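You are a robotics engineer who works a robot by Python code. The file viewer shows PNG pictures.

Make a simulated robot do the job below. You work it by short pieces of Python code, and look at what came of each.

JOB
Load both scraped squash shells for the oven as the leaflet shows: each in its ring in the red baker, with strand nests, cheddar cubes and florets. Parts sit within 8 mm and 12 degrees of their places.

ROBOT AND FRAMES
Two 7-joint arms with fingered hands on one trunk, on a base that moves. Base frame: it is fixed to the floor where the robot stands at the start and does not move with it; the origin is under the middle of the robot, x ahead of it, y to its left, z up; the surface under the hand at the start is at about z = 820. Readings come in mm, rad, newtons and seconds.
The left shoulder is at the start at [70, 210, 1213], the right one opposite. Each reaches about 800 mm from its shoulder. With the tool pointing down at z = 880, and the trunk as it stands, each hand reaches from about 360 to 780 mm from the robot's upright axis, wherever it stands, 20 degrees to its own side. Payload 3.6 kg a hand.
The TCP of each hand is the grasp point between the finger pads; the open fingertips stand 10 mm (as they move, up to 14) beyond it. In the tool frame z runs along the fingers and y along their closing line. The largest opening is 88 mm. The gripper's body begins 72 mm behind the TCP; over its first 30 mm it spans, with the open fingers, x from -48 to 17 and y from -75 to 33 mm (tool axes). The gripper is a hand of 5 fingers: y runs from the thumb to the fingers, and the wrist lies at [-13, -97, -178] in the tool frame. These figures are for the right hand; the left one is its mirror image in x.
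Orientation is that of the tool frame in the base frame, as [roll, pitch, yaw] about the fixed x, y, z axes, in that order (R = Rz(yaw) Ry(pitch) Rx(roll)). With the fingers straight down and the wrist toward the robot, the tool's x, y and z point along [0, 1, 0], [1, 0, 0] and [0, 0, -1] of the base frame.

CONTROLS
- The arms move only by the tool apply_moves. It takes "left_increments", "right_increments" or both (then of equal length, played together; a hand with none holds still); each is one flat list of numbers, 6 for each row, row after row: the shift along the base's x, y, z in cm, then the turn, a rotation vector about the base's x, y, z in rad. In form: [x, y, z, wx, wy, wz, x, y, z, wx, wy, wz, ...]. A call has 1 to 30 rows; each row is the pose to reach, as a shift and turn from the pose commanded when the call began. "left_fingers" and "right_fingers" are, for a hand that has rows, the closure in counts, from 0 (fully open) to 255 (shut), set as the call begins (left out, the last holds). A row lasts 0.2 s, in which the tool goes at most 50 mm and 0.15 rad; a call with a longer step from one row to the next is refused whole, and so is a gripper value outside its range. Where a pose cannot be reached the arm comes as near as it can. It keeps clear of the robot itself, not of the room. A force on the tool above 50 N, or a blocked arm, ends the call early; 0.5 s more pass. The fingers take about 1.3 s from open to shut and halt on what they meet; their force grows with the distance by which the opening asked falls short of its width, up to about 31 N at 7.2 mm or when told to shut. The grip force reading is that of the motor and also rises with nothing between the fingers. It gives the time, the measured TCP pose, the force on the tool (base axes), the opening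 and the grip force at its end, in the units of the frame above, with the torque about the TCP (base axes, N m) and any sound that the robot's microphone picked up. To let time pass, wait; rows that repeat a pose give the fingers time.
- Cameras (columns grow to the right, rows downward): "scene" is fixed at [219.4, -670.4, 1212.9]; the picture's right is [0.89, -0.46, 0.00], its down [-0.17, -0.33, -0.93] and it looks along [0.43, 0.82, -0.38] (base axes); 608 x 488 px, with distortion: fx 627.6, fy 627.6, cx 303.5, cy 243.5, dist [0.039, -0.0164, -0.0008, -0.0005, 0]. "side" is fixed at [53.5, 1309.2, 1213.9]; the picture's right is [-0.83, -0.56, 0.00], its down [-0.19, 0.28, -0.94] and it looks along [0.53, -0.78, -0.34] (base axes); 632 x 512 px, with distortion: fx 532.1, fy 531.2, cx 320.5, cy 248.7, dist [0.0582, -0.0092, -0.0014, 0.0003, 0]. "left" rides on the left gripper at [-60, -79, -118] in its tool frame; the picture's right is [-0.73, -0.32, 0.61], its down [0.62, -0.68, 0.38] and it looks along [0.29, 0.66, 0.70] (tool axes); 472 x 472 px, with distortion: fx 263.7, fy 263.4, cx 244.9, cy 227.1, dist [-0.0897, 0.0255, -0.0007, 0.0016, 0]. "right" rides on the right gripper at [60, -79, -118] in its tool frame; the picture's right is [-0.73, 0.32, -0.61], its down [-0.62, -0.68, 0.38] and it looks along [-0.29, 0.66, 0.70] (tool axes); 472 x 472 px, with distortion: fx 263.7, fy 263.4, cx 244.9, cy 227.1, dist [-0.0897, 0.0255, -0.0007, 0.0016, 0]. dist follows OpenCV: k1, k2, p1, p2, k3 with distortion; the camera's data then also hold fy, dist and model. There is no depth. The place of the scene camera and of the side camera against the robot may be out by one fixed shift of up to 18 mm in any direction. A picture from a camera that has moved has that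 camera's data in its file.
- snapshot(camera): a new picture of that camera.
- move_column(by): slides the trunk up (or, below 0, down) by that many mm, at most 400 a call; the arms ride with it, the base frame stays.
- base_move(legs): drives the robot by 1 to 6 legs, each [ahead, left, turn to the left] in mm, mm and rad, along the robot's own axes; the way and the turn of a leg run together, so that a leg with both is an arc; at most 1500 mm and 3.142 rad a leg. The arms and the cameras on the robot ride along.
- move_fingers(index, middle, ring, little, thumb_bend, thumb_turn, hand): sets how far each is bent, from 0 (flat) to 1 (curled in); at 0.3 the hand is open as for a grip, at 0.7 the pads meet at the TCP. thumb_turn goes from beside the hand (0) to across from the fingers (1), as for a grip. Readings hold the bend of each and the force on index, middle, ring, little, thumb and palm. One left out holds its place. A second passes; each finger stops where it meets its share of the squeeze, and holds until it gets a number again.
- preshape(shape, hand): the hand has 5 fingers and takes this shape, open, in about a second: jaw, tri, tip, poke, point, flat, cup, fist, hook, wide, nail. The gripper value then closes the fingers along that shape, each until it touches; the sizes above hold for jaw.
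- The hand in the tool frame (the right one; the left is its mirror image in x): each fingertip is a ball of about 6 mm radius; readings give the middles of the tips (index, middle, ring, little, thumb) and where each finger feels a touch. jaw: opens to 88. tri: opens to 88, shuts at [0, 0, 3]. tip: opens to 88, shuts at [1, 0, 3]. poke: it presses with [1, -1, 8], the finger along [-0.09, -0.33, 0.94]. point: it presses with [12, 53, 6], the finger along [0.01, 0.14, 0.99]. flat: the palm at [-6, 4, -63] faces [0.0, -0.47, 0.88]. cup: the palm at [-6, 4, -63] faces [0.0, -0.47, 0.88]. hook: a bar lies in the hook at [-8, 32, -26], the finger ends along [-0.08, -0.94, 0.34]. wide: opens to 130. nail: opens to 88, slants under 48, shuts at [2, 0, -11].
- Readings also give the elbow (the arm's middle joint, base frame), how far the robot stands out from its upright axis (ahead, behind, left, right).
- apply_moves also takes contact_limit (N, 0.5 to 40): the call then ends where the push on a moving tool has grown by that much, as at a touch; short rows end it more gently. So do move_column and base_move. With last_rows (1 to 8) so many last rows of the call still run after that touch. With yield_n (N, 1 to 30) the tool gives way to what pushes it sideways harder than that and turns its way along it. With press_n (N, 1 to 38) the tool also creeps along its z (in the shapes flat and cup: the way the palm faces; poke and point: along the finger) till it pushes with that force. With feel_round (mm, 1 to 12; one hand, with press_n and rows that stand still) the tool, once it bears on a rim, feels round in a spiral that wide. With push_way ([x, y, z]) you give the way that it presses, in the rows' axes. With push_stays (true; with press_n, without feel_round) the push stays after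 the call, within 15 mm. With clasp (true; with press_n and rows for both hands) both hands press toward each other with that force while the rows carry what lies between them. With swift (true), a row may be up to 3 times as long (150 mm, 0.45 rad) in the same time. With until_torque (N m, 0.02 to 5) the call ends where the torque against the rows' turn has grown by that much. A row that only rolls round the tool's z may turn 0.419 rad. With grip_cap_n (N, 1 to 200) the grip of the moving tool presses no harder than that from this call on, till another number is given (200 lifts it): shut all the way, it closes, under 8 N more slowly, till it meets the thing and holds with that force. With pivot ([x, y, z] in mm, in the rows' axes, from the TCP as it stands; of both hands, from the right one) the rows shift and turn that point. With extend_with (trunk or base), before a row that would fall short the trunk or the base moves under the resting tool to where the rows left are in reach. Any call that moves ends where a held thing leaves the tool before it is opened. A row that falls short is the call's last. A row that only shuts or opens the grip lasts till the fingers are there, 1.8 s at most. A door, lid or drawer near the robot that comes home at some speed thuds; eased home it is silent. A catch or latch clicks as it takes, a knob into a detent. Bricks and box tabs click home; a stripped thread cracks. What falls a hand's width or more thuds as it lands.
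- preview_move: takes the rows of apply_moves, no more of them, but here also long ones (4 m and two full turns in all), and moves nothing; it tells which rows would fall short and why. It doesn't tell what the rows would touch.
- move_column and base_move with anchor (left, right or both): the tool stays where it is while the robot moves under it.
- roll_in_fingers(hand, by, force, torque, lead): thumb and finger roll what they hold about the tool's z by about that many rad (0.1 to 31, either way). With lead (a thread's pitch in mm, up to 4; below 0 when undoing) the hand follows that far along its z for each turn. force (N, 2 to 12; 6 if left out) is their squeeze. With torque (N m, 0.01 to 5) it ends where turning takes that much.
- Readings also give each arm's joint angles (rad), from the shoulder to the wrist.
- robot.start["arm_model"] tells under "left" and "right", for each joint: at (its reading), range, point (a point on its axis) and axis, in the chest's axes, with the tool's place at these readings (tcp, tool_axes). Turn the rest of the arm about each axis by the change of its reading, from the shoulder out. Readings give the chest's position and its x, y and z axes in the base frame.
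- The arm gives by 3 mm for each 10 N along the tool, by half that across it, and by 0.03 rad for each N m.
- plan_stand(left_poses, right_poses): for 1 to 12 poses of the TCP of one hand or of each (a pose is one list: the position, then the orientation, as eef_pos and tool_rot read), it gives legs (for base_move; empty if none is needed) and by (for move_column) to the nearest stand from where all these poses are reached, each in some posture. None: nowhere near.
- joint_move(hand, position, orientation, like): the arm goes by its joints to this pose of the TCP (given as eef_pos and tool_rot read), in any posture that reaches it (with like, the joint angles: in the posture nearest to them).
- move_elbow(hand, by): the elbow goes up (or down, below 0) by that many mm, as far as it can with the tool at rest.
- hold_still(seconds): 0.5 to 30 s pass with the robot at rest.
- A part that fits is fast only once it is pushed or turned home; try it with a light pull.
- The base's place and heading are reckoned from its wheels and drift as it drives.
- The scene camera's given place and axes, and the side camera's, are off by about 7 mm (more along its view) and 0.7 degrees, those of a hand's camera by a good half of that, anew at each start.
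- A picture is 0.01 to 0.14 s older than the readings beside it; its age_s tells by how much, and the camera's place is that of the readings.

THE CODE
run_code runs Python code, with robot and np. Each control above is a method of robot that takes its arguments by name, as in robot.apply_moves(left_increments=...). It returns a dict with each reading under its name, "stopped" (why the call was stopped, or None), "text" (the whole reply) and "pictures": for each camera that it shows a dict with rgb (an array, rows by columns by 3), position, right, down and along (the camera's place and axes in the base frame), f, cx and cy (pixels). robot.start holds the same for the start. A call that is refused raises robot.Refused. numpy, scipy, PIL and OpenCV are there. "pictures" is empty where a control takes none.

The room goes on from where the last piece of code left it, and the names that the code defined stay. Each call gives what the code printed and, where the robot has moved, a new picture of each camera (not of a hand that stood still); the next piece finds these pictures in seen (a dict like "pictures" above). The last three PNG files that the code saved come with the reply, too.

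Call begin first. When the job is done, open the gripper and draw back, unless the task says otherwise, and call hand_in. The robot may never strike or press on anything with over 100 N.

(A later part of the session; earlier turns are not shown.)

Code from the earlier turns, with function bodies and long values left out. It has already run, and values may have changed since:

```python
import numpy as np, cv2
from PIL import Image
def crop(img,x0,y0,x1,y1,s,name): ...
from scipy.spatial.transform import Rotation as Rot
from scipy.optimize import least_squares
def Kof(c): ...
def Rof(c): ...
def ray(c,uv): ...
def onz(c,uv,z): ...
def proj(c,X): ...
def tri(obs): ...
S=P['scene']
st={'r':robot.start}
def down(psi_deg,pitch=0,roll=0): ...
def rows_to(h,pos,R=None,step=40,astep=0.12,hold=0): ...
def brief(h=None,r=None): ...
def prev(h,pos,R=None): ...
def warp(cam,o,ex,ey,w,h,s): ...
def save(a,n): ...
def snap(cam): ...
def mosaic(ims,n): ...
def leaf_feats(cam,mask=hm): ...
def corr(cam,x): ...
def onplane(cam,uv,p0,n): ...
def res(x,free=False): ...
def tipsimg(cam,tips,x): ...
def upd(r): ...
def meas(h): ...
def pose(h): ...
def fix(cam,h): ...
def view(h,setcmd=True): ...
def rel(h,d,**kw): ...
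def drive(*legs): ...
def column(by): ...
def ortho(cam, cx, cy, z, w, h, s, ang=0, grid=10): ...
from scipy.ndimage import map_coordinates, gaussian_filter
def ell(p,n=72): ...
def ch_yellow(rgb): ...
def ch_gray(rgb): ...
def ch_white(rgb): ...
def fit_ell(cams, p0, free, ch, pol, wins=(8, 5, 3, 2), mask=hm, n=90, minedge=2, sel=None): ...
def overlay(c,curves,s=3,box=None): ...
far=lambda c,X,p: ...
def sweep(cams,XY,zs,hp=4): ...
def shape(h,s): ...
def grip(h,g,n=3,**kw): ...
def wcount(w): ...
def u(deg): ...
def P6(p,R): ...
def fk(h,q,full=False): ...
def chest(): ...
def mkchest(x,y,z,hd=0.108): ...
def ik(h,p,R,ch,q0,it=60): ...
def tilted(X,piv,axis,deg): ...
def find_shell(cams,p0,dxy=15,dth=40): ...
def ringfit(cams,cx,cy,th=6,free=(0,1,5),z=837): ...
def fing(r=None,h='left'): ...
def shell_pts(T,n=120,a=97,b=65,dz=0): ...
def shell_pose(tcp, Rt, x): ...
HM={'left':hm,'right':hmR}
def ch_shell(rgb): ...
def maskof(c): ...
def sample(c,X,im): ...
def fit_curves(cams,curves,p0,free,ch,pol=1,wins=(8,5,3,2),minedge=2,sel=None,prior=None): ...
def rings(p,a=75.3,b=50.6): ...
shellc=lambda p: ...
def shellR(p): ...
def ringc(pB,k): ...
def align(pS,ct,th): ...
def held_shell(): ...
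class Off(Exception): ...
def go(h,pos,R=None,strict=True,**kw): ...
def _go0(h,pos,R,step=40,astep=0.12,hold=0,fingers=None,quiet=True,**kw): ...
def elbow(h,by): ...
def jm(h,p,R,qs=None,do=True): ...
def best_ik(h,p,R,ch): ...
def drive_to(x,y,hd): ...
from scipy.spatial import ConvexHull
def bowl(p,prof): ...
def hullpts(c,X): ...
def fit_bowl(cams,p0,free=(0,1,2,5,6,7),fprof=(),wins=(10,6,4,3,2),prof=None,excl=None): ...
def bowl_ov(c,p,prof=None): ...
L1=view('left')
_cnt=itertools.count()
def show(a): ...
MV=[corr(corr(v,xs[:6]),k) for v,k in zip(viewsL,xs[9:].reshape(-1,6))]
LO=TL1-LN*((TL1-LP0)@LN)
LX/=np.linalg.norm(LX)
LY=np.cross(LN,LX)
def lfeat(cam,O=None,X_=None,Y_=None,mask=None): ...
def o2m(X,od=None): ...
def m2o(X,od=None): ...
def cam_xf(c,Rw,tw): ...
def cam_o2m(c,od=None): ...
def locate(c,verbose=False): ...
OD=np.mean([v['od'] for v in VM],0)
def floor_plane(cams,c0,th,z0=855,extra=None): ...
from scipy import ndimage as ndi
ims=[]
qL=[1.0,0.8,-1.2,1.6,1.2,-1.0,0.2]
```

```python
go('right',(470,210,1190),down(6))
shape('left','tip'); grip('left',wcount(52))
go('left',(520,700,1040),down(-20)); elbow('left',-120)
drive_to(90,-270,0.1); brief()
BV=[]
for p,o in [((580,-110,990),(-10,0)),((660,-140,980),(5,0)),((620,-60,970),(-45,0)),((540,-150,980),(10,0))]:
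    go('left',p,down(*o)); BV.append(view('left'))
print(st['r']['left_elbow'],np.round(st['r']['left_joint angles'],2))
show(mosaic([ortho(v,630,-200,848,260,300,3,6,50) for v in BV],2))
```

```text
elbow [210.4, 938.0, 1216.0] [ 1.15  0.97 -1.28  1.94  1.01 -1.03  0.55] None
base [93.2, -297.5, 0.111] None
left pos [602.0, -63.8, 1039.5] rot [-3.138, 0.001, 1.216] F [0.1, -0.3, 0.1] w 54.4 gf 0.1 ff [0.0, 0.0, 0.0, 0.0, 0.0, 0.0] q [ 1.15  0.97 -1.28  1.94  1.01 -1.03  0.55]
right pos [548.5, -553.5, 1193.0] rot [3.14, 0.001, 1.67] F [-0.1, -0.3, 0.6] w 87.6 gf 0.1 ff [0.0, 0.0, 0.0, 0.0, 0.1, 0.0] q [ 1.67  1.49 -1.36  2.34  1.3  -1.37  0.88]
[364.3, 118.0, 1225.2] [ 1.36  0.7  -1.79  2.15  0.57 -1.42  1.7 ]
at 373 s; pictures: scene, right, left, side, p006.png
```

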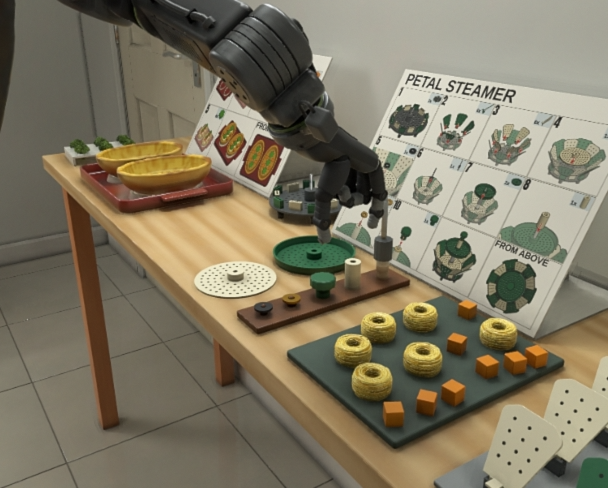

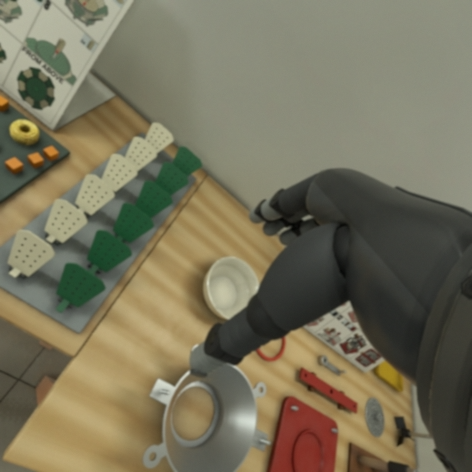

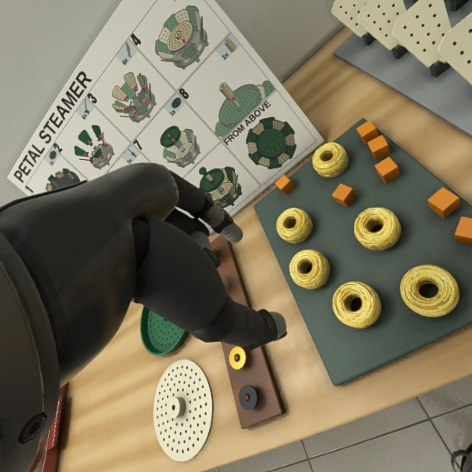

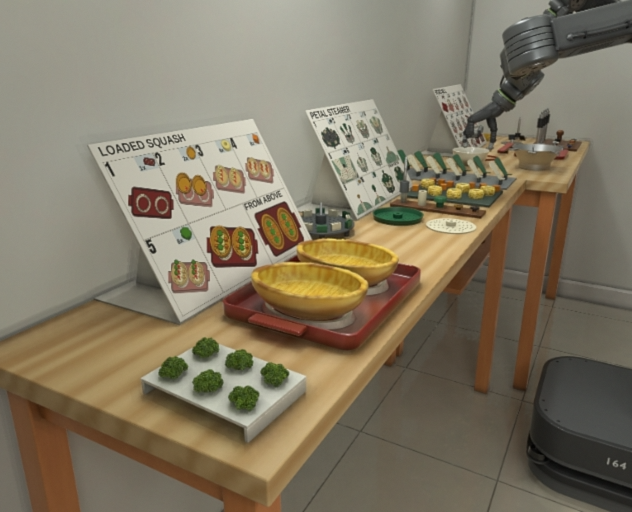

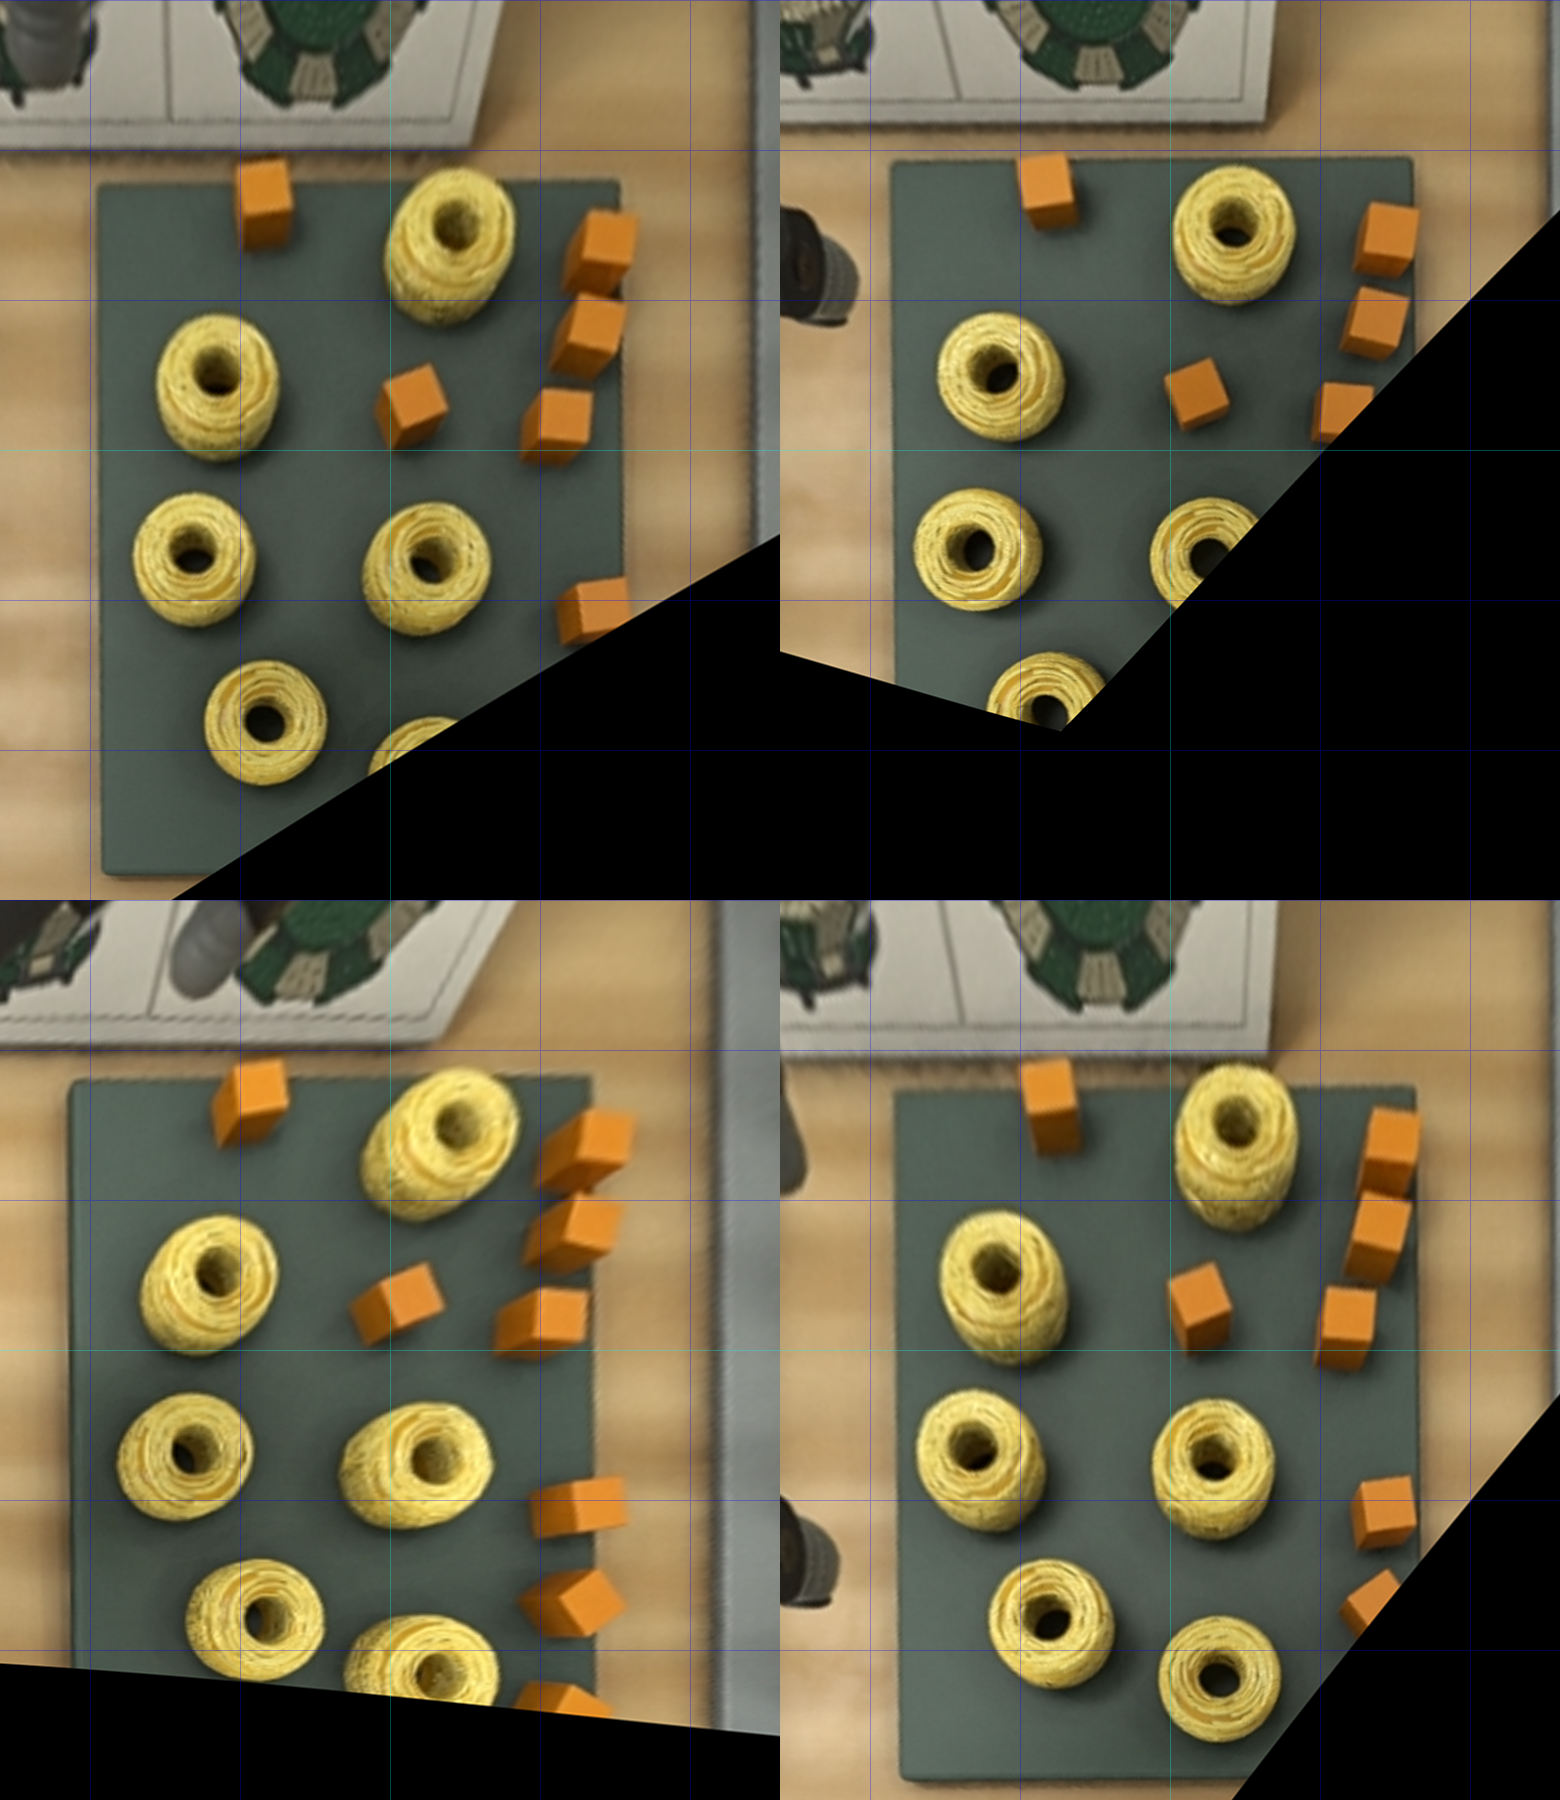

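```python
def fit_hull(cams,pts,p0,free,ch,wins=(6,4,2.5,2),minedge=3,dpx=2.5,masks=None,prior=None):
    p=np.array(p0,float); free=list(free); ims=[gaussian_filter(ch(c['rgb']),0.6) for c in cams]
    for w in wins:
        obs=[]; X=pts(p)
        for ci,(c,im) in enumerate(zip(cams,ims)):
            uv=proj(c,X); h=ConvexHull(uv).vertices; h2=np.roll(h,-1); Ls=np.linalg.norm(uv[h2]-uv[h],axis=1); cs=np.r_[0,np.cumsum(Ls)]
            t=np.arange(0.5,cs[-1],dpx); i=np.searchsorted(cs,t)-1; fr=((t-cs[i])/Ls[i])[:,None]; ia,ib=h[i],h2[i]
            q=uv[ia]*(1-fr)+uv[ib]*fr; T=uv[ib]-uv[ia]; N=np.c_[T[:,1],-T[:,0]]; N/=np.linalg.norm(N,axis=1)[:,None]
            if np.mean(np.sum(N*(q-q.mean(0)),1))<0: N=-N
            s=np.arange(-w-1,w+1.01,.25); Q=q[:,None]+N[:,None]*s[None,:,None]
            val=map_coordinates(im,[Q[...,1],Q[...,0]],order=1,mode='nearest'); g=-(val[:,8:]-val[:,:-8])/2; k=g.argmax(1); e=q+N*s[4:-4][k][:,None]
            H,W=im.shape; m=masks[ci] if masks is not None else maskof(c)
            ok=(q[:,0]>3)&(q[:,0]<W-4)&(q[:,1]>3)&(q[:,1]<H-4)&(g.max(1)>minedge)
            if m is not None: ok&=m[np.clip(e[:,1].round().astype(int),0,H-1),np.clip(e[:,0].round().astype(int),0,W-1)]==0
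            if ((X.mean(0)-c['position'])@c['along'])/np.linalg.norm(X.mean(0)-c['position'])<.55: ok[:]=False
            if ok.any(): obs.append((c,ia[ok],ib[ok],fr[ok],e[ok],N[ok]))
        if not obs: return p,99,0
        def f(x):
            q=p.copy(); q[free]=x; X=pts(q); o=[]
            for c,ia,ib,fr,e,N in obs:
                uv=proj(c,X); o.append(np.sum((uv[ia]*(1-fr)+uv[ib]*fr-e)*N,1))
            if prior is not None: o.append(prior(q))
            return np.concatenate(o)
        s=least_squares(f,p[free],loss='cauchy',f_scale=0.7); p[free]=s.x
    return p,round(float(np.median(np.abs(s.fun))),2),len(s.fun)
def nestpts(p):  # x,y,zbottom,R,H,tiltx,tilty
    R_,H=p[3],p[4]; rr=6.
    X=np.vstack([ell([0,0,z,r,r,0],40) for z,r in [(0,R_-rr),(rr*.3,R_-rr*.3),(rr,R_),(H-rr,R_),(H-rr*.3,R_-rr*.3),(H,R_-rr)]])
    if len(p)>5: X=(X-[0,0,H/2])@Rot.from_rotvec(np.radians([p[5],p[6],0])).as_matrix().T+[0,0,H/2]
    return X+p[:3]
CUB=np.array([(a,b,c_) for a in(-.5,.5) for b in(-.5,.5) for c_ in(-.5,.5)])
def cubepts(p):  # x,y,zbottom,size,yaw,tiltx,tilty
    Rm=Rot.from_euler('z',p[4],degrees=True).as_matrix()
    if len(p)>5: Rm=Rot.from_rotvec(np.radians([p[5],p[6],0])).as_matrix()@Rm
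    return CUB*p[3]@Rm.T+[p[0],p[1],p[2]+p[3]/2]
def ch_rb(rgb):
    f=rgb.astype(float)+8; return 100*np.clip((f[...,0]-f[...,2])/(f[...,0]+f[...,2]),0,.25)*2
def ch_or(rgb):
    f=rgb.astype(float)+8; return 200*np.clip((f[...,0]-f[...,1])/(f[...,0]+f[...,1]),0.08,.22)
def px2w(px,py,cx=630,cy=-200,w=260,h=300,s=3,ang=6): return (np.array([cx,cy,0])+u(ang)*(h/2-py/s)+u(ang+90)*(w/2-px/s))[:2]
NE=[];CU=[]
for px in [(455,222),(217,371),(194,550),(432,556),(265,718),(440,778)]:
    p,e,n=fit_hull(BV,nestpts,[*px2w(*px),828,20,22],range(5),ch_rb); print('nest',p,e,n); NE.append(p)
for px,yw in [((264,180),10),((612,232),0),((599,318),-8),((569,411),2),((420,393),28),((607,600),12),((595,700),-30),((575,812),-15)]:
    p,e,n=fit_hull(BV,cubepts,[*px2w(*px),828,16.5,yw],range(5) if px[1]<750 else (0,1,4),ch_or,wins=(3,2.5,2,2)); print('cube',p,e,n); CU.append(p)
def hull_ov(c,X):
    uv=proj(c,X); h=ConvexHull(uv).vertices; h2=np.roll(h,-1)
    return np.vstack([X[h]*(1-t)+X[h2]*t for t in ([0] if len(h)>12 else np.arange(0,1,.2))])
show(overlay(BV[2],[hull_ov(BV[2],nestpts(p)) for p in NE]+[hull_ov(BV[2],cubepts(p)) for p in CU],4,1100))
```

```text
nest [ 705.99 -214.03  826.38   21.72   26.75] 0.27 183
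nest [ 649.34 -140.43  826.01   21.69   26.32] 0.26 217
nest [ 589.99 -138.54  824.38   21.47   27.63] 0.28 252
nest [ 595.03 -218.23  826.76   22.05   23.67] 0.26 223
nest [ 536.39 -168.63  827.55   21.83   23.  ] 0.25 231
nest [ 523.8  -228.06  825.8    21.51   25.65] 0.25 135
cube [ 716.36 -149.2   829.83   16.58   13.25] 0.42 104
cube [ 712.07 -267.83  827.82   16.65    0.55] 0.46 105
cube [ 682.76 -266.1   828.86   16.81   -7.32] 0.48 111
cube [ 650.35 -258.69  828.58   16.81    0.32] 0.47 111
cube [ 651.45 -207.52  828.57   16.3    29.54] 0.5 122
cube [ 587.79 -278.85  828.06   16.65   14.75] 0.27 95
cube [ 554.08 -279.44  829.14   16.46  -48.26] 0.36 54
cube [ 514.5  -280.12  828.     16.5   -22.41] 0.22 16
at 373 s; pictures: p007.png
```

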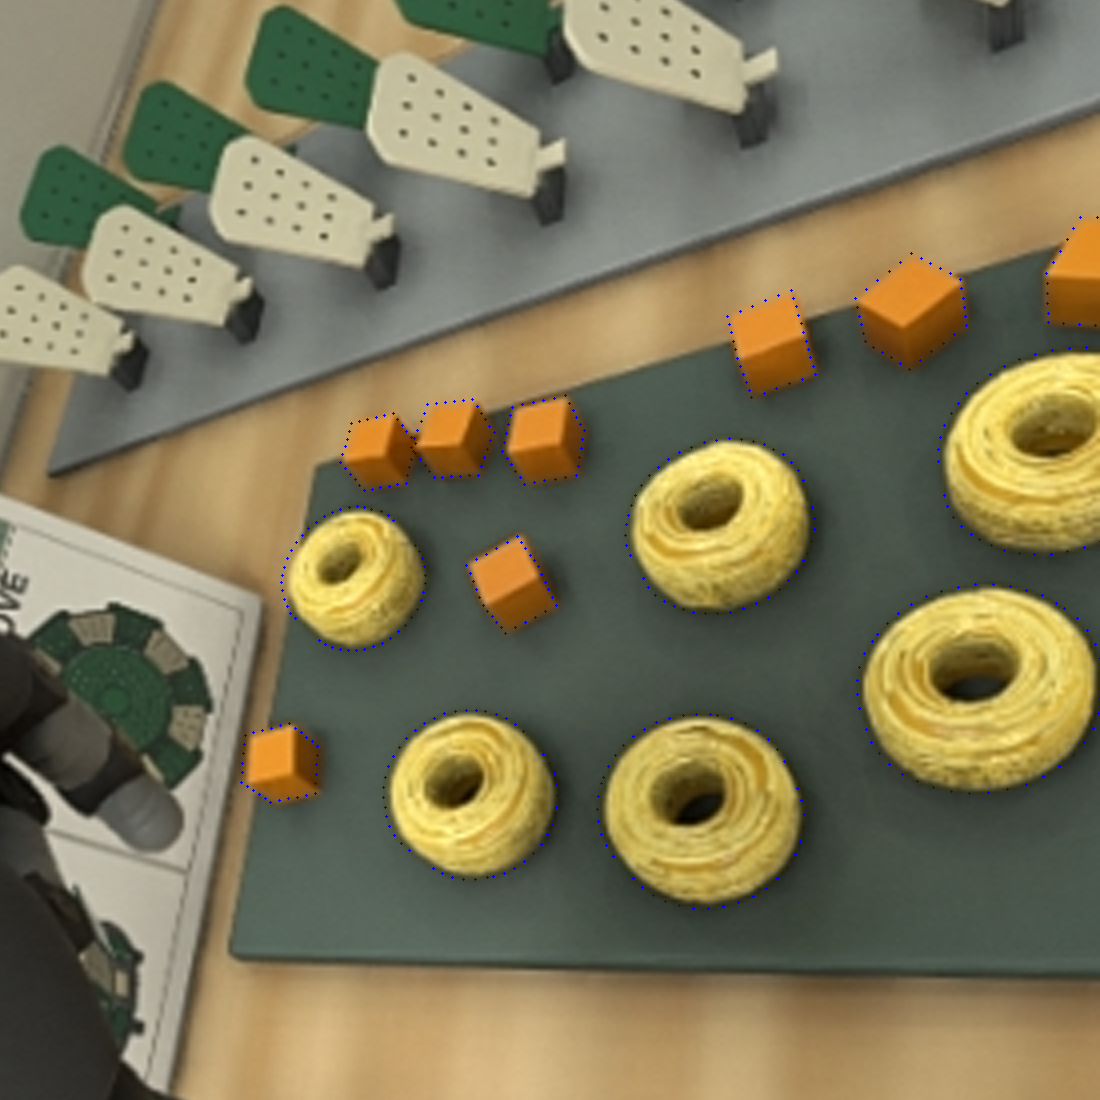

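```python
def handmask(c,tips=None,grow=2):
    tips=np.array(st['r'][c['hand']+'_fingertips'] if tips is None else tips); m=np.zeros((472,472),np.uint8)
    cv2.fillPoly(m,[np.array([(0,195),(90,172),(160,157),(182,178),(184,215),(215,255),(226,295),(215,330),(190,338),(135,305),(100,360),(65,400),(40,472),(0,472)])],255)
    yi,yt=tips[0,1],-tips[4,1]
    chains=[[(tips[0]+[0,0,1.5],7.2),((0,yi+6.5-0.08*(yi-32),-5),7.8),((0,.45*yi+26,-26),8.5),((-2,27,-60),10)],
            [(tips[4]+[0,0,3],7.2),((0,-(.8*yt+11.5),-9),8.6),((0,-(.35*yt+26.5),-40),10)]]
    if tips[1,2]>-10: chains.append([(tips[1]+[0,0,1.5],7.2),((8,yi+7,-5),7.8),((10,.45*yi+30,-26),8.5)])
    for ch_ in chains:
        for (a,ra),(b,rb) in zip(ch_[:-1],ch_[1:]):
            for t in np.linspace(0,1,8):
                X=c['tcp']+c['Rt']@(np.array(a)*(1-t)+np.array(b)*t); uv=proj(c,X); d=(X-c['position'])@c['along']
                cv2.circle(m,(int(round(uv[0])),int(round(uv[1]))),int((ra*(1-t)+rb*t)/d*264+grow),255,-1)
    return m
def maskof(c): return c['mask'] if 'mask' in c else HM.get(c.get('hand'))
def lview(setcmd=True):
    c=view('left',setcmd); c['mask']=handmask(c); return c
def ch_r(rgb): return np.minimum(rgb[...,0].astype(float),190)*.4
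ZB=828.2; NR,NH=20.6,22.5
for i,p in enumerate(NE):
    NE[i],e,n=fit_hull(BV,nestpts,[*p[:2],ZB,NR,NH],(0,1),ch_r,wins=(3,2)); print(NE[i],e,fit_hull(BV,nestpts,NE[i],range(5),ch_r,wins=(2,2))[0])
def clearance(c0,psi,r0,r1,others):
    pts=np.array([np.array(c0[:2])+s*t*u(psi)[:2] for s in(-1,1) for t in np.linspace(r0,r1,5)])
    return min([np.linalg.norm(pts-o[:2],axis=1).min()-rad-7.5 for o,rad in others]+[99])
left_n=set(range(6)); left_c=set(range(8))
def obst(skipn=None,skipc=None): return [(NE[i],20.6) for i in left_n if i!=skipn]+[(CU[i],11) for i in left_c if i!=skipc]
for i in range(6): print(i,[(ps,int(clearance(NE[i],ps,26,38,obst(i)))) for ps in range(-90,21,10)])
```

```text
[ 706.45 -214.17  828.2    20.6    22.5 ] 0.46 [ 706.09 -214.13  827.58   20.5    24.45]
[ 649.63 -140.15  828.2    20.6    22.5 ] 0.49 [ 649.32 -140.22  827.39   20.35   25.  ]
[ 589.87 -138.32  828.2    20.6    22.5 ] 0.49 [ 589.85 -138.35  826.57   20.35   25.48]
[ 595.01 -217.98  828.2    20.6    22.5 ] 0.46 [ 595.1  -218.03  827.9    20.87   22.51]
[ 536.49 -168.5   828.2    20.6    22.5 ] 0.38 [ 536.51 -168.49  827.92   20.65   22.71]
[ 523.87 -227.97  828.2    20.6    22.5 ] 0.25 [ 523.85 -228.    826.77   20.4    24.51]
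0 [(-90, -1), (-80, -2), (-70, 0), (-60, 6), (-50, 12), (-40, 12), (-30, 6), (-20, 1), (-10, 0), (0, 0), (10, 3), (20, 9)]
1 [(-90, 10), (-80, 11), (-70, 15), (-60, 20), (-50, 16), (-40, 9), (-30, 3), (-20, -1), (-10, -5), (0, -6), (10, -4), (20, 0)]
2 [(-90, 13), (-80, 14), (-70, 16), (-60, 20), (-50, 16), (-40, 9), (-30, 3), (-20, -1), (-10, -5), (0, -6), (10, -4), (20, -3)]
3 [(-90, 5), (-80, 8), (-70, 13), (-60, 14), (-50, 11), (-40, 10), (-30, 11), (-20, 12), (-10, 7), (0, 2), (10, 0), (20, 2)]
4 [(-90, -3), (-80, 1), (-70, 6), (-60, 13), (-50, 11), (-40, 10), (-30, 11), (-20, 14), (-10, 11), (0, 5), (10, 0), (20, -3)]
5 [(-90, -3), (-80, 1), (-70, 4), (-60, 3), (-50, 4), (-40, 8), (-30, 14), (-20, 14), (-10, 9), (0, 6), (10, 5), (20, 7)]
at 373 s; pictures: none, as the robot has not moved
```

```python
def q_(h='left'): return np.round(st['r'][h+'_joint angles'],2)
def hover_fit(kind,p0,psi,dz=45):
    zt=ZB+(15 if kind=='nest' else 13.3)
    go('left',(*p0[:2],zt+dz),down(psi),step=25,hold=1); v=lview()
    if kind=='nest': p,e,n=fit_hull([v],nestpts,[*p0[:2],ZB,NR,23.5],(0,1),ch_r,wins=(12,7,4,2)); X=nestpts(p)
    else: p,e,n=fit_hull([v],cubepts,[*p0[:2],ZB,16.3,p0[4]],(0,1,4),ch_or,wins=(9,6,4,2)); X=cubepts(p)
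    print(kind,p,'shift',p[:2]-p0[:2],e,n,q_())
    return p,v,X,e,n
go('left',(*NE[4][:2],950),down(-55)); print(q_(),st['r']['left_elbow'])
grip('left',wcount(52))
p,v,X,e,n=hover_fit('nest',NE[4],-55)
im=overlay(v,[hull_ov(v,X)],3); mm=cv2.resize(v['mask'],None,fx=3,fy=3); im[cv2.Canny(mm,50,100)>0]=(0,255,0); show(im[450:1200,450:1200])
```

```text
[ 1.65  0.7  -2.22  1.94  1.07 -0.38  0.46] [367.4, 125.1, 1293.6]
nest [ 537.94 -168.38  828.2    20.6    23.5 ] shift [1.46 0.12] 0.25 68 [ 1.46  0.66 -2.18  1.8   0.92 -0.33  0.49]
at 377 s; pictures: scene, left, side, p008.png
```

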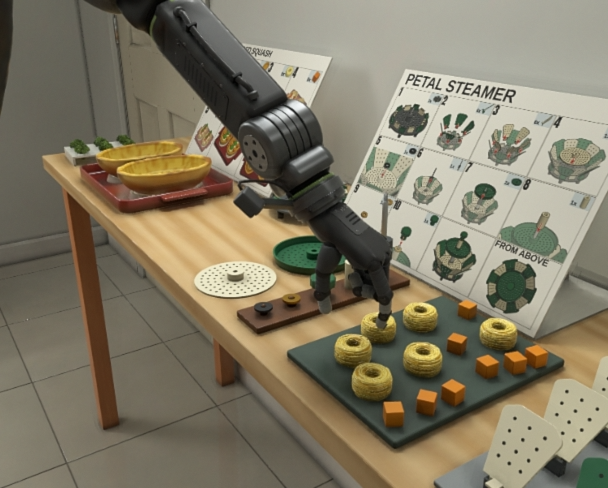

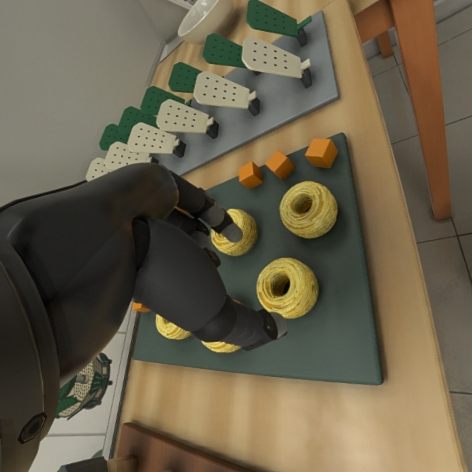

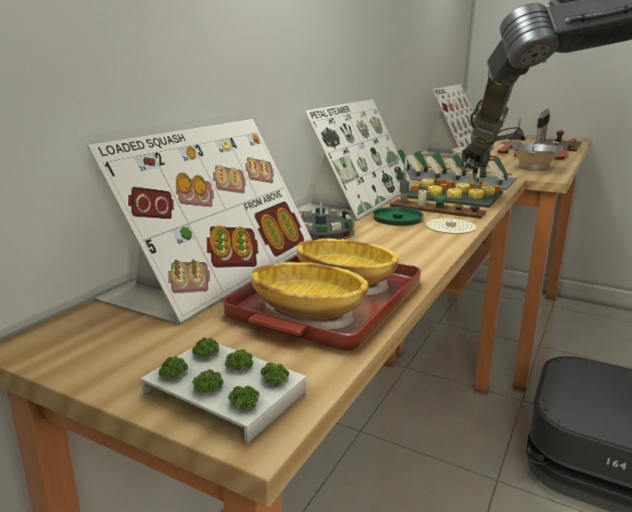

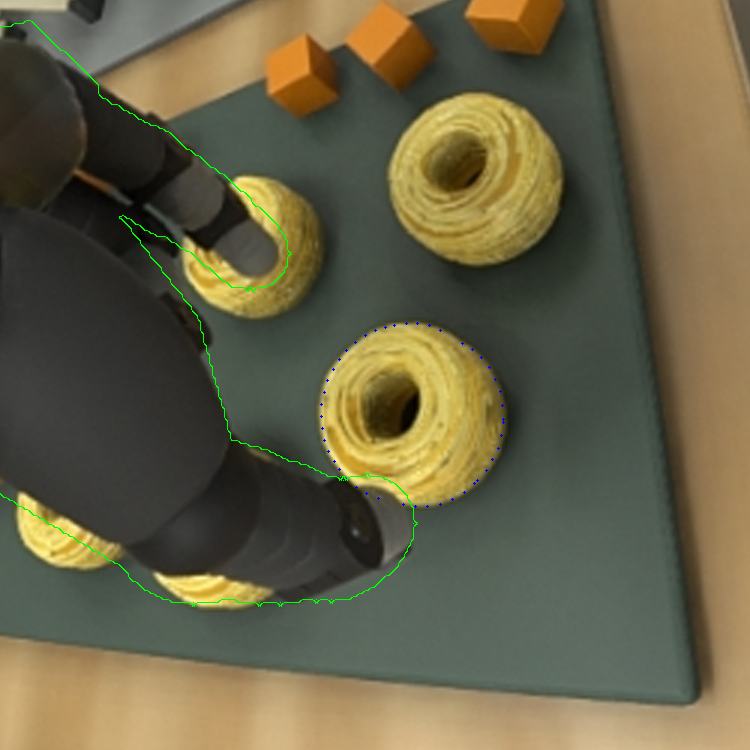

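```python
def low_elbow(target=-130):
    r=st['r']; d=r['chest position'][2]+target-r['left_elbow'][2]
    if d<-25: elbow('left',max(d,-250))
def pinch(p,psi,zt,cap=6):
    go('left',(*p[:2],zt+25),down(psi),step=15)
    r=go('left',(*p[:2],zt),down(psi),step=5,contact_limit=2,hold=1)
    if r['stopped']: brief('left'); raise Off('touched on the way down')
    v0=lview(False)
    r=grip('left',255,n=8,grip_cap_n=cap); r=upd(robot.hold_still(seconds=0.5))
    print('w',r['left_gripper_width'],'F',r['left_finger forces'],'tips',r['left_fingertips'][0],r['left_fingertips'][4])
    v1=lview(False)
    go('left',(*p[:2],zt+30),step=6); r=go('left',(*p[:2],zt+45),step=10,hold=1)
    print('w',r['left_gripper_width'],'F',r['left_finger forces'],'tips',r['left_fingertips'][0],r['left_fingertips'][4])
    return v0,v1,lview(False)
def zoom(v,curves=(),s=4,box=(190,190,330,350)):
    return overlay(v,curves,s)[box[1]*s:box[3]*s,box[0]*s:box[2]*s]
def inhand(kind,v,p_tool0,free,ch):
    # fit in the tool frame turned upright: x'=tool y, y'=tool x, z'=-tool z
    Rw=down(0)@v['Rt'].T; c=cam_xf(v,Rw,-Rw@v['tcp'])
    f=nestpts if kind=='nest' else cubepts
    p,e,n=fit_hull([c],f,p_tool0,free,ch,wins=(5,3,2)); return p,e,n,c
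low_elbow()
p,v,X,e,n=hover_fit('nest',p,-55)
v0,v1,v2=pinch(p,-55,ZB+15)
ph,e,n,c=inhand('nest',v2,[0,0,-15,NR,23.5,0,0],(0,1),ch_r); print(ph,e,n)
show(mosaic([zoom(v0,[hull_ov(v0,nestpts(p))]),zoom(v1,[hull_ov(v1,nestpts(p))]),zoom(c,[hull_ov(c,nestpts(ph))])],3))
```

```text
elbow [315.3, 133.7, 1160.2] [ 1.    0.78 -1.56  1.81  1.04 -0.66  0.04] None
nest [ 536.14 -168.76  828.2    20.6    23.5 ] shift [-1.81 -0.38] 0.26 67 [ 0.99  0.78 -1.56  1.81  1.03 -0.64  0.05]
w 34.2 F [5.7, 0.0, 0.1, 0.0, 5.7, 0.0] tips [-0.4, 21.9, 3.0] [0.4, -25.2, 3.0]
w 34.5 F [5.7, 0.0, 0.1, 0.1, 5.7, 0.1] tips [-0.4, 21.9, 3.0] [-1.1, -25.9, 3.4]
[ -2.77  -1.24 -15.    20.6   23.5    0.     0.  ] 0.21 38
at 387 s; pictures: scene, left, side, p009.png
```

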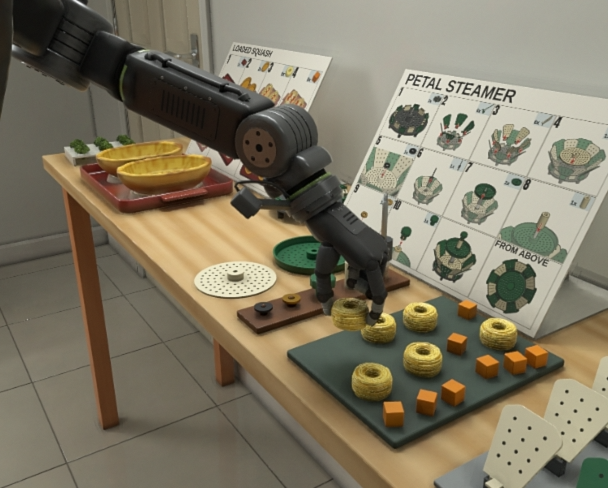

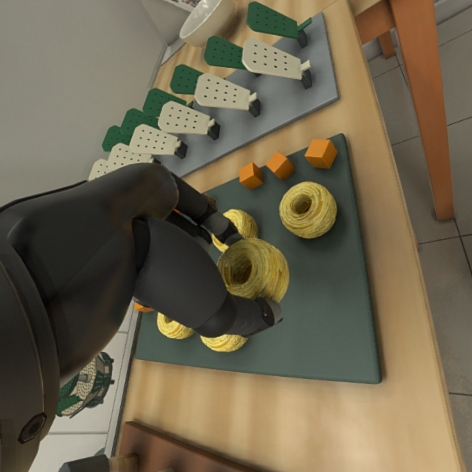

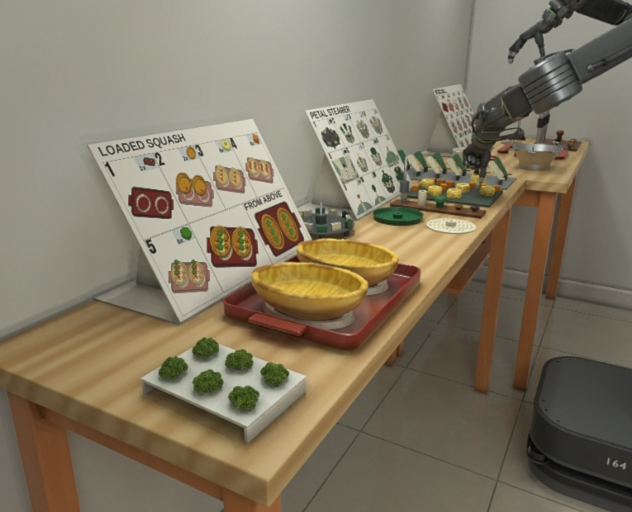

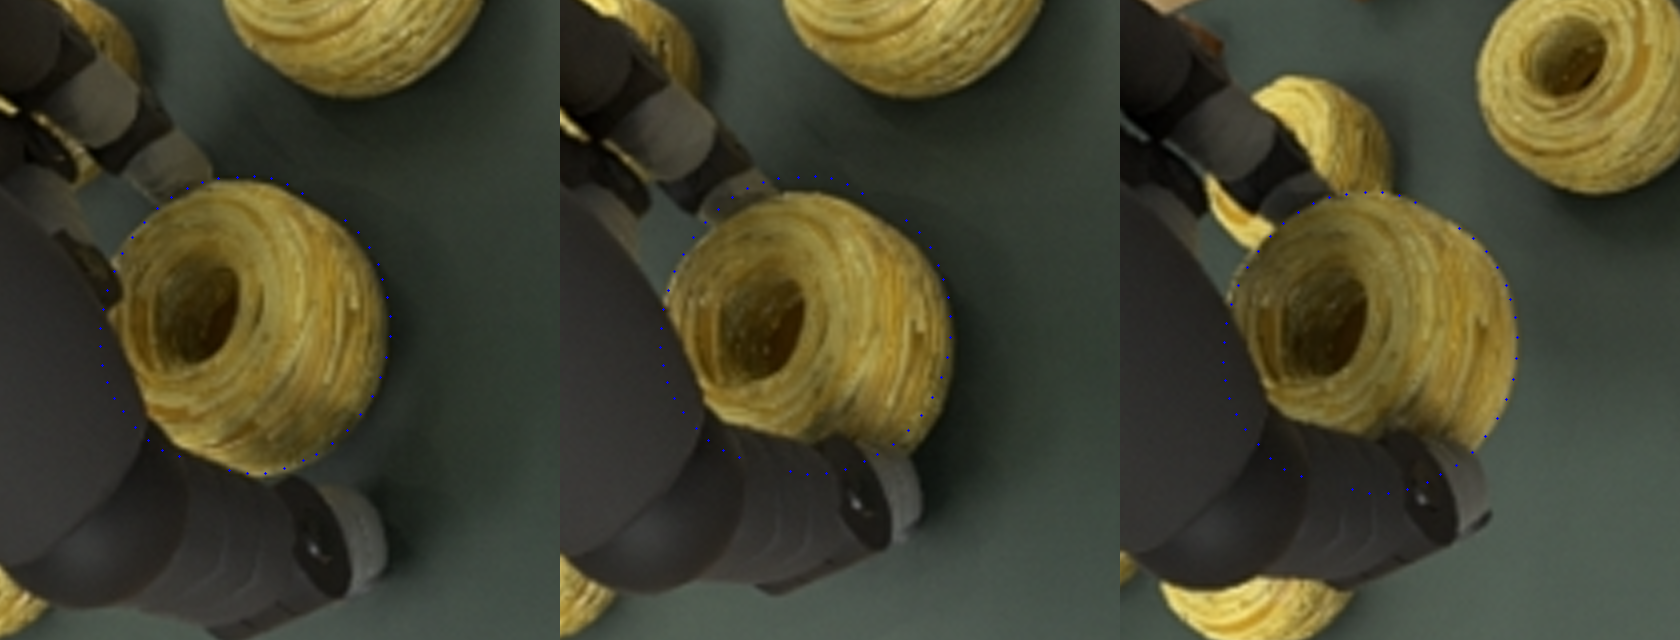

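```python
FR={'A':(np.array([535.6,557.2,0]),6.0),'B':(np.array([520.8,696.4,0]),7.7)}; ZF=853.3
def tgt(s,al,lat=0): c0,th=FR[s]; return c0+al*u(th)+lat*u(th+90)
def reloc(verbose=True):
    global OD
    v=lview(); vm=locate(v,verbose)
    if vm['n']>=60 and vm['rms']<0.5: OD=vm['od']
    else: print('NOT LOCATED',vm['n'])
    return vm
def rz(deg): return Rot.from_euler('z',deg,degrees=True).as_matrix()
def tool_for(c_map,psi_map,ph,z):
    # ph: (along tool y, along tool x) offset of the part in the hand
    pm=np.r_[c_map[:2],z]-ph[0]*u(psi_map)-ph[1]*u(psi_map+90)
    return m2o(pm),down(psi_map-np.degrees(OD[2]))
def to_baker(by=520,bx=20):
    t=m2o([bx,by,0]); drive_to(t[0],t[1],0.105-OD[2])
def to_board(bx=90,by=-280):
    t=m2o([bx,by,0]); drive_to(t[0],t[1],0.105-OD[2])
go('left',(600,-110,1000),down(-55),step=25)
to_baker(); brief('left')
vm=reloc()
T_=tgt('A',0); psi=FR['A'][1]-90
go('left',*tool_for(T_,psi,ph,ZF+15+70),step=25,quiet=False); vm=reloc()
go('left',*tool_for(T_,psi,ph,ZF+15+36),step=15,hold=1,quiet=False); vm=reloc()
show(overlay(vm,[ell([*T_[:2],ZF,20.6,20.6,0]),ell([*FR['A'][0][:2],881,97,65,6])],2))
```

```text
base [2.7, 527.4, 0.123] None
left pos [505.0, 723.4, 998.7] rot [-3.141, -0.004, 0.621] F [-0.2, -0.1, 0.2] w 34.8 gf 6.8 ff [5.8, 0.0, 0.1, 0.1, 5.8, 0.0] q [ 1.22  0.87 -1.45  1.74  1.48 -0.83 -0.27]
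n 144 rms 0.2 od [18.31  3.57] -0.29 dz -0.8 tilt [0.8 1.8]
left pos [517.3, 553.6, 938.3] rot [3.141, 0.0, 0.109] F [1.1, 0.6, -0.5] w 34.8 gf 6.4 ff [5.8, 0.0, 0.1, 0.0, 5.8, 0.1] q [ 1.14  0.33 -1.47  1.3   1.63 -0.92 -0.78]
n 145 rms 0.23 od [18.62  1.95] -0.36 dz 0.3 tilt [ 0.2 -0.4]
left pos [517.3, 549.7, 903.6] rot [3.141, 0.0, 0.109] F [-0.1, 0.4, 0.9] w 34.8 gf 6.2 ff [6.0, 0.1, 0.1, 0.0, 5.8, 0.1] q [ 1.08  0.28 -1.47  1.2   1.63 -0.89 -0.86]
n 64 rms 0.23 od [18.95  3.36] -0.45 dz 0.3 tilt [ 0.1 -0.2]
at 396 s; pictures: scene, right, left, side, p010.png
```

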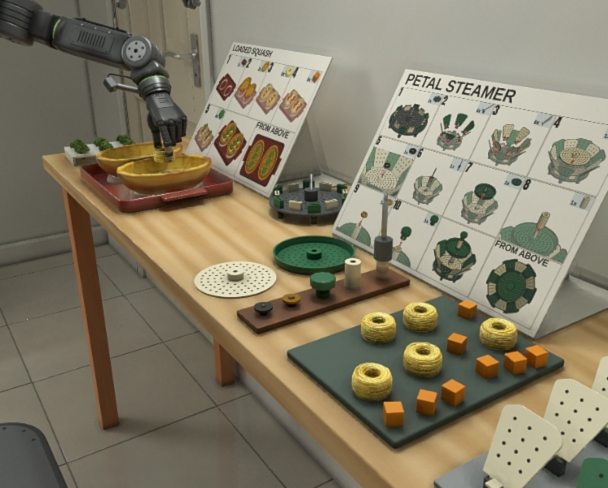

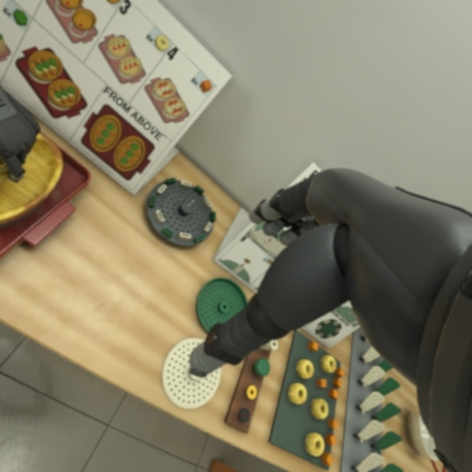

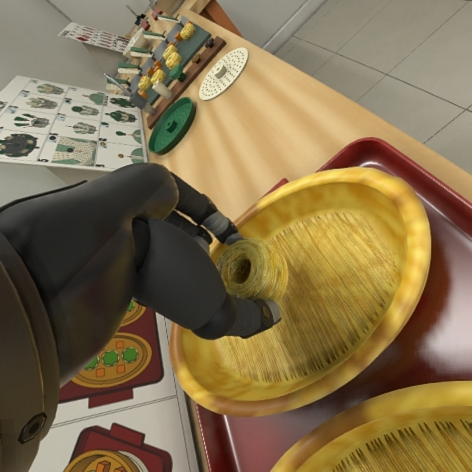

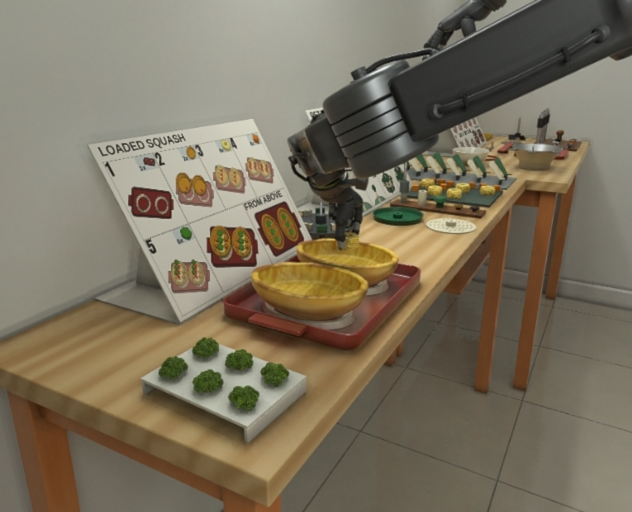

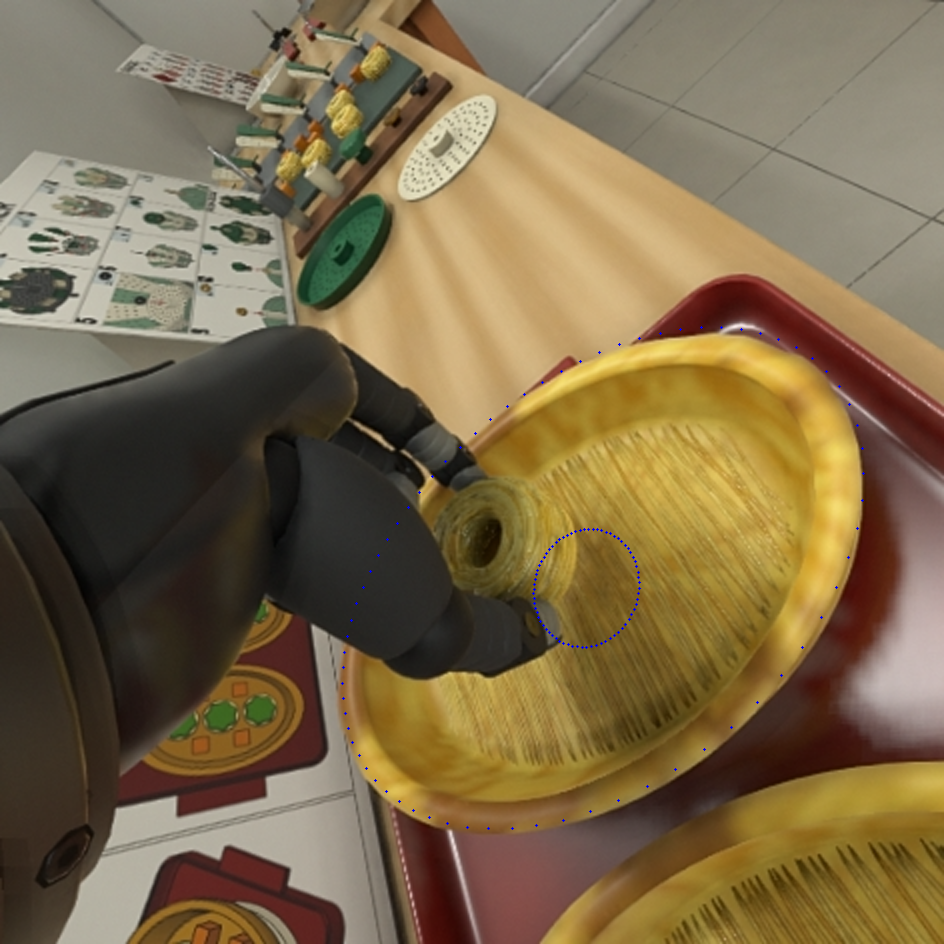

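```python
def setdown(T_,psi,ph,zt,wopen,up=40,cl=2.0):
    p,R=tool_for(T_,psi,ph,zt)
    r=go('left',p+[0,0,6],R,step=5,contact_limit=cl)
    if r['stopped']: brief('left'); raise Off('early touch')
    r=go('left',p-[0,0,1.5],R,step=1.5,contact_limit=cl,hold=1)
    v0=lview(False); print('down at z',round(v0['tcp'][2],1),'of',round(zt,1),'F',r['left_ft_force'],r['left_finger forces'])
    if v0['tcp'][2]>zt+3: raise Off('too high')
    r=grip('left',wcount(wopen),n=5); print('open',r['left_gripper_width'],r['left_finger forces'])
    v1=lview(False)
    p0,R0=pose('left'); r=go('left',p0+[0,0,up],R0,step=5)
    return v0,v1
v0,v1=setdown(T_,psi,ph,ZF+15,45)
vm=reloc()
rel('left',(0,10,40),step=20); vm2=reloc()
circ=lambda c_,z,r:ell([c_[0],c_[1],z,r,r,0],40)
show(mosaic([zoom(cam_o2m(v0),[circ(T_,ZF+23.5,8)]),zoom(cam_o2m(v1),[circ(T_,ZF+23.5,8)]),zoom(vm,[circ(T_,ZF+23.5,8)],box=(220,220,360,380)),ortho(vm2,*T_[:2],ZF+23,140,160,4,6)],4))
```

```text
down at z 867.6 of 868.3 F [-0.1, 0.0, -0.9] [5.8, 0.0, 0.1, 0.0, 5.7, 0.0]
open 45.7 [0.0, 0.0, 0.0, 0.0, 0.0, 0.1]
n 82 rms 0.24 od [17.99  3.2 ] -0.45 dz -0.9 tilt [0.3 1.1]
n 163 rms 0.22 od [19.29  1.93] -0.43 dz -0.8 tilt [0.5 1.3]
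at 405 s; pictures: scene, left, side
```

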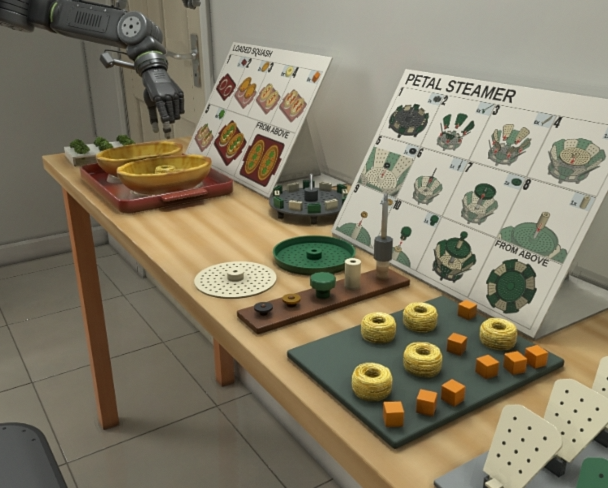

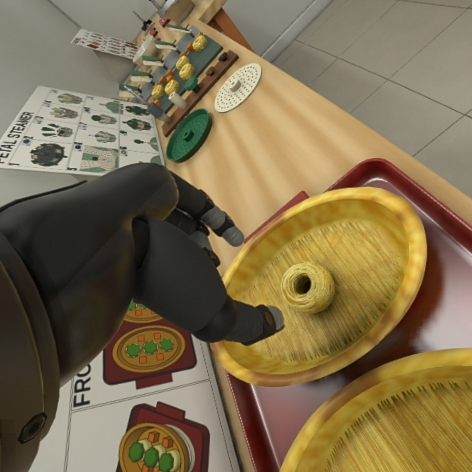

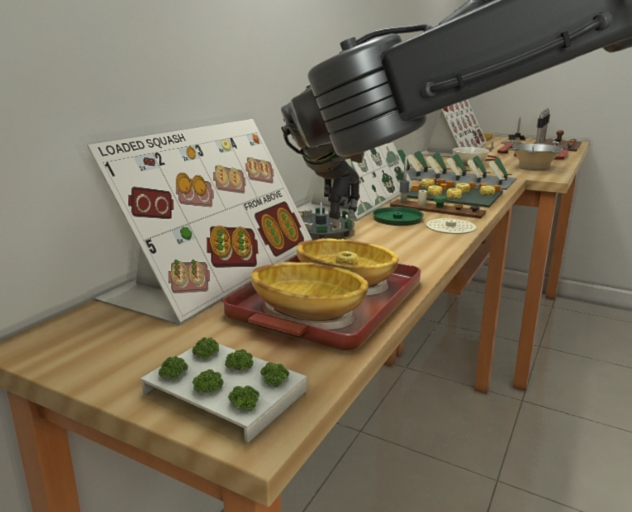

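```python
def show(a):
    k=min(1,1900/max(a.shape[:2]))
    if k<1: a=cv2.resize(a,None,fx=k,fy=k,interpolation=cv2.INTER_AREA)
    n='p%03d.png'%next(_cnt); Image.fromarray(a).save(n); return n
def holefit(cams,c0,z=ZF+22):
    return fit_curves(cams,lambda p:[ell([p[0],p[1],z,p[2],p[2],0],36)],[c0[0],c0[1],8.],(0,1,2),ch_gray,pol=-1,wins=(6,4,2),minedge=4)
print(holefit([vm2],T_),T_)
show(mosaic([zoom(cam_o2m(v0),[circ(T_,ZF+22,8)]),zoom(cam_o2m(v1),[circ(T_,ZF+22,8)]),ortho(vm2,*T_[:2],ZF+22,140,160,4,6)],3))
```

```text
(array([535.77, 557.59,   7.86]), 0.37, 36) [535.6 557.2   0. ]
at 405 s; pictures: p012.png
```

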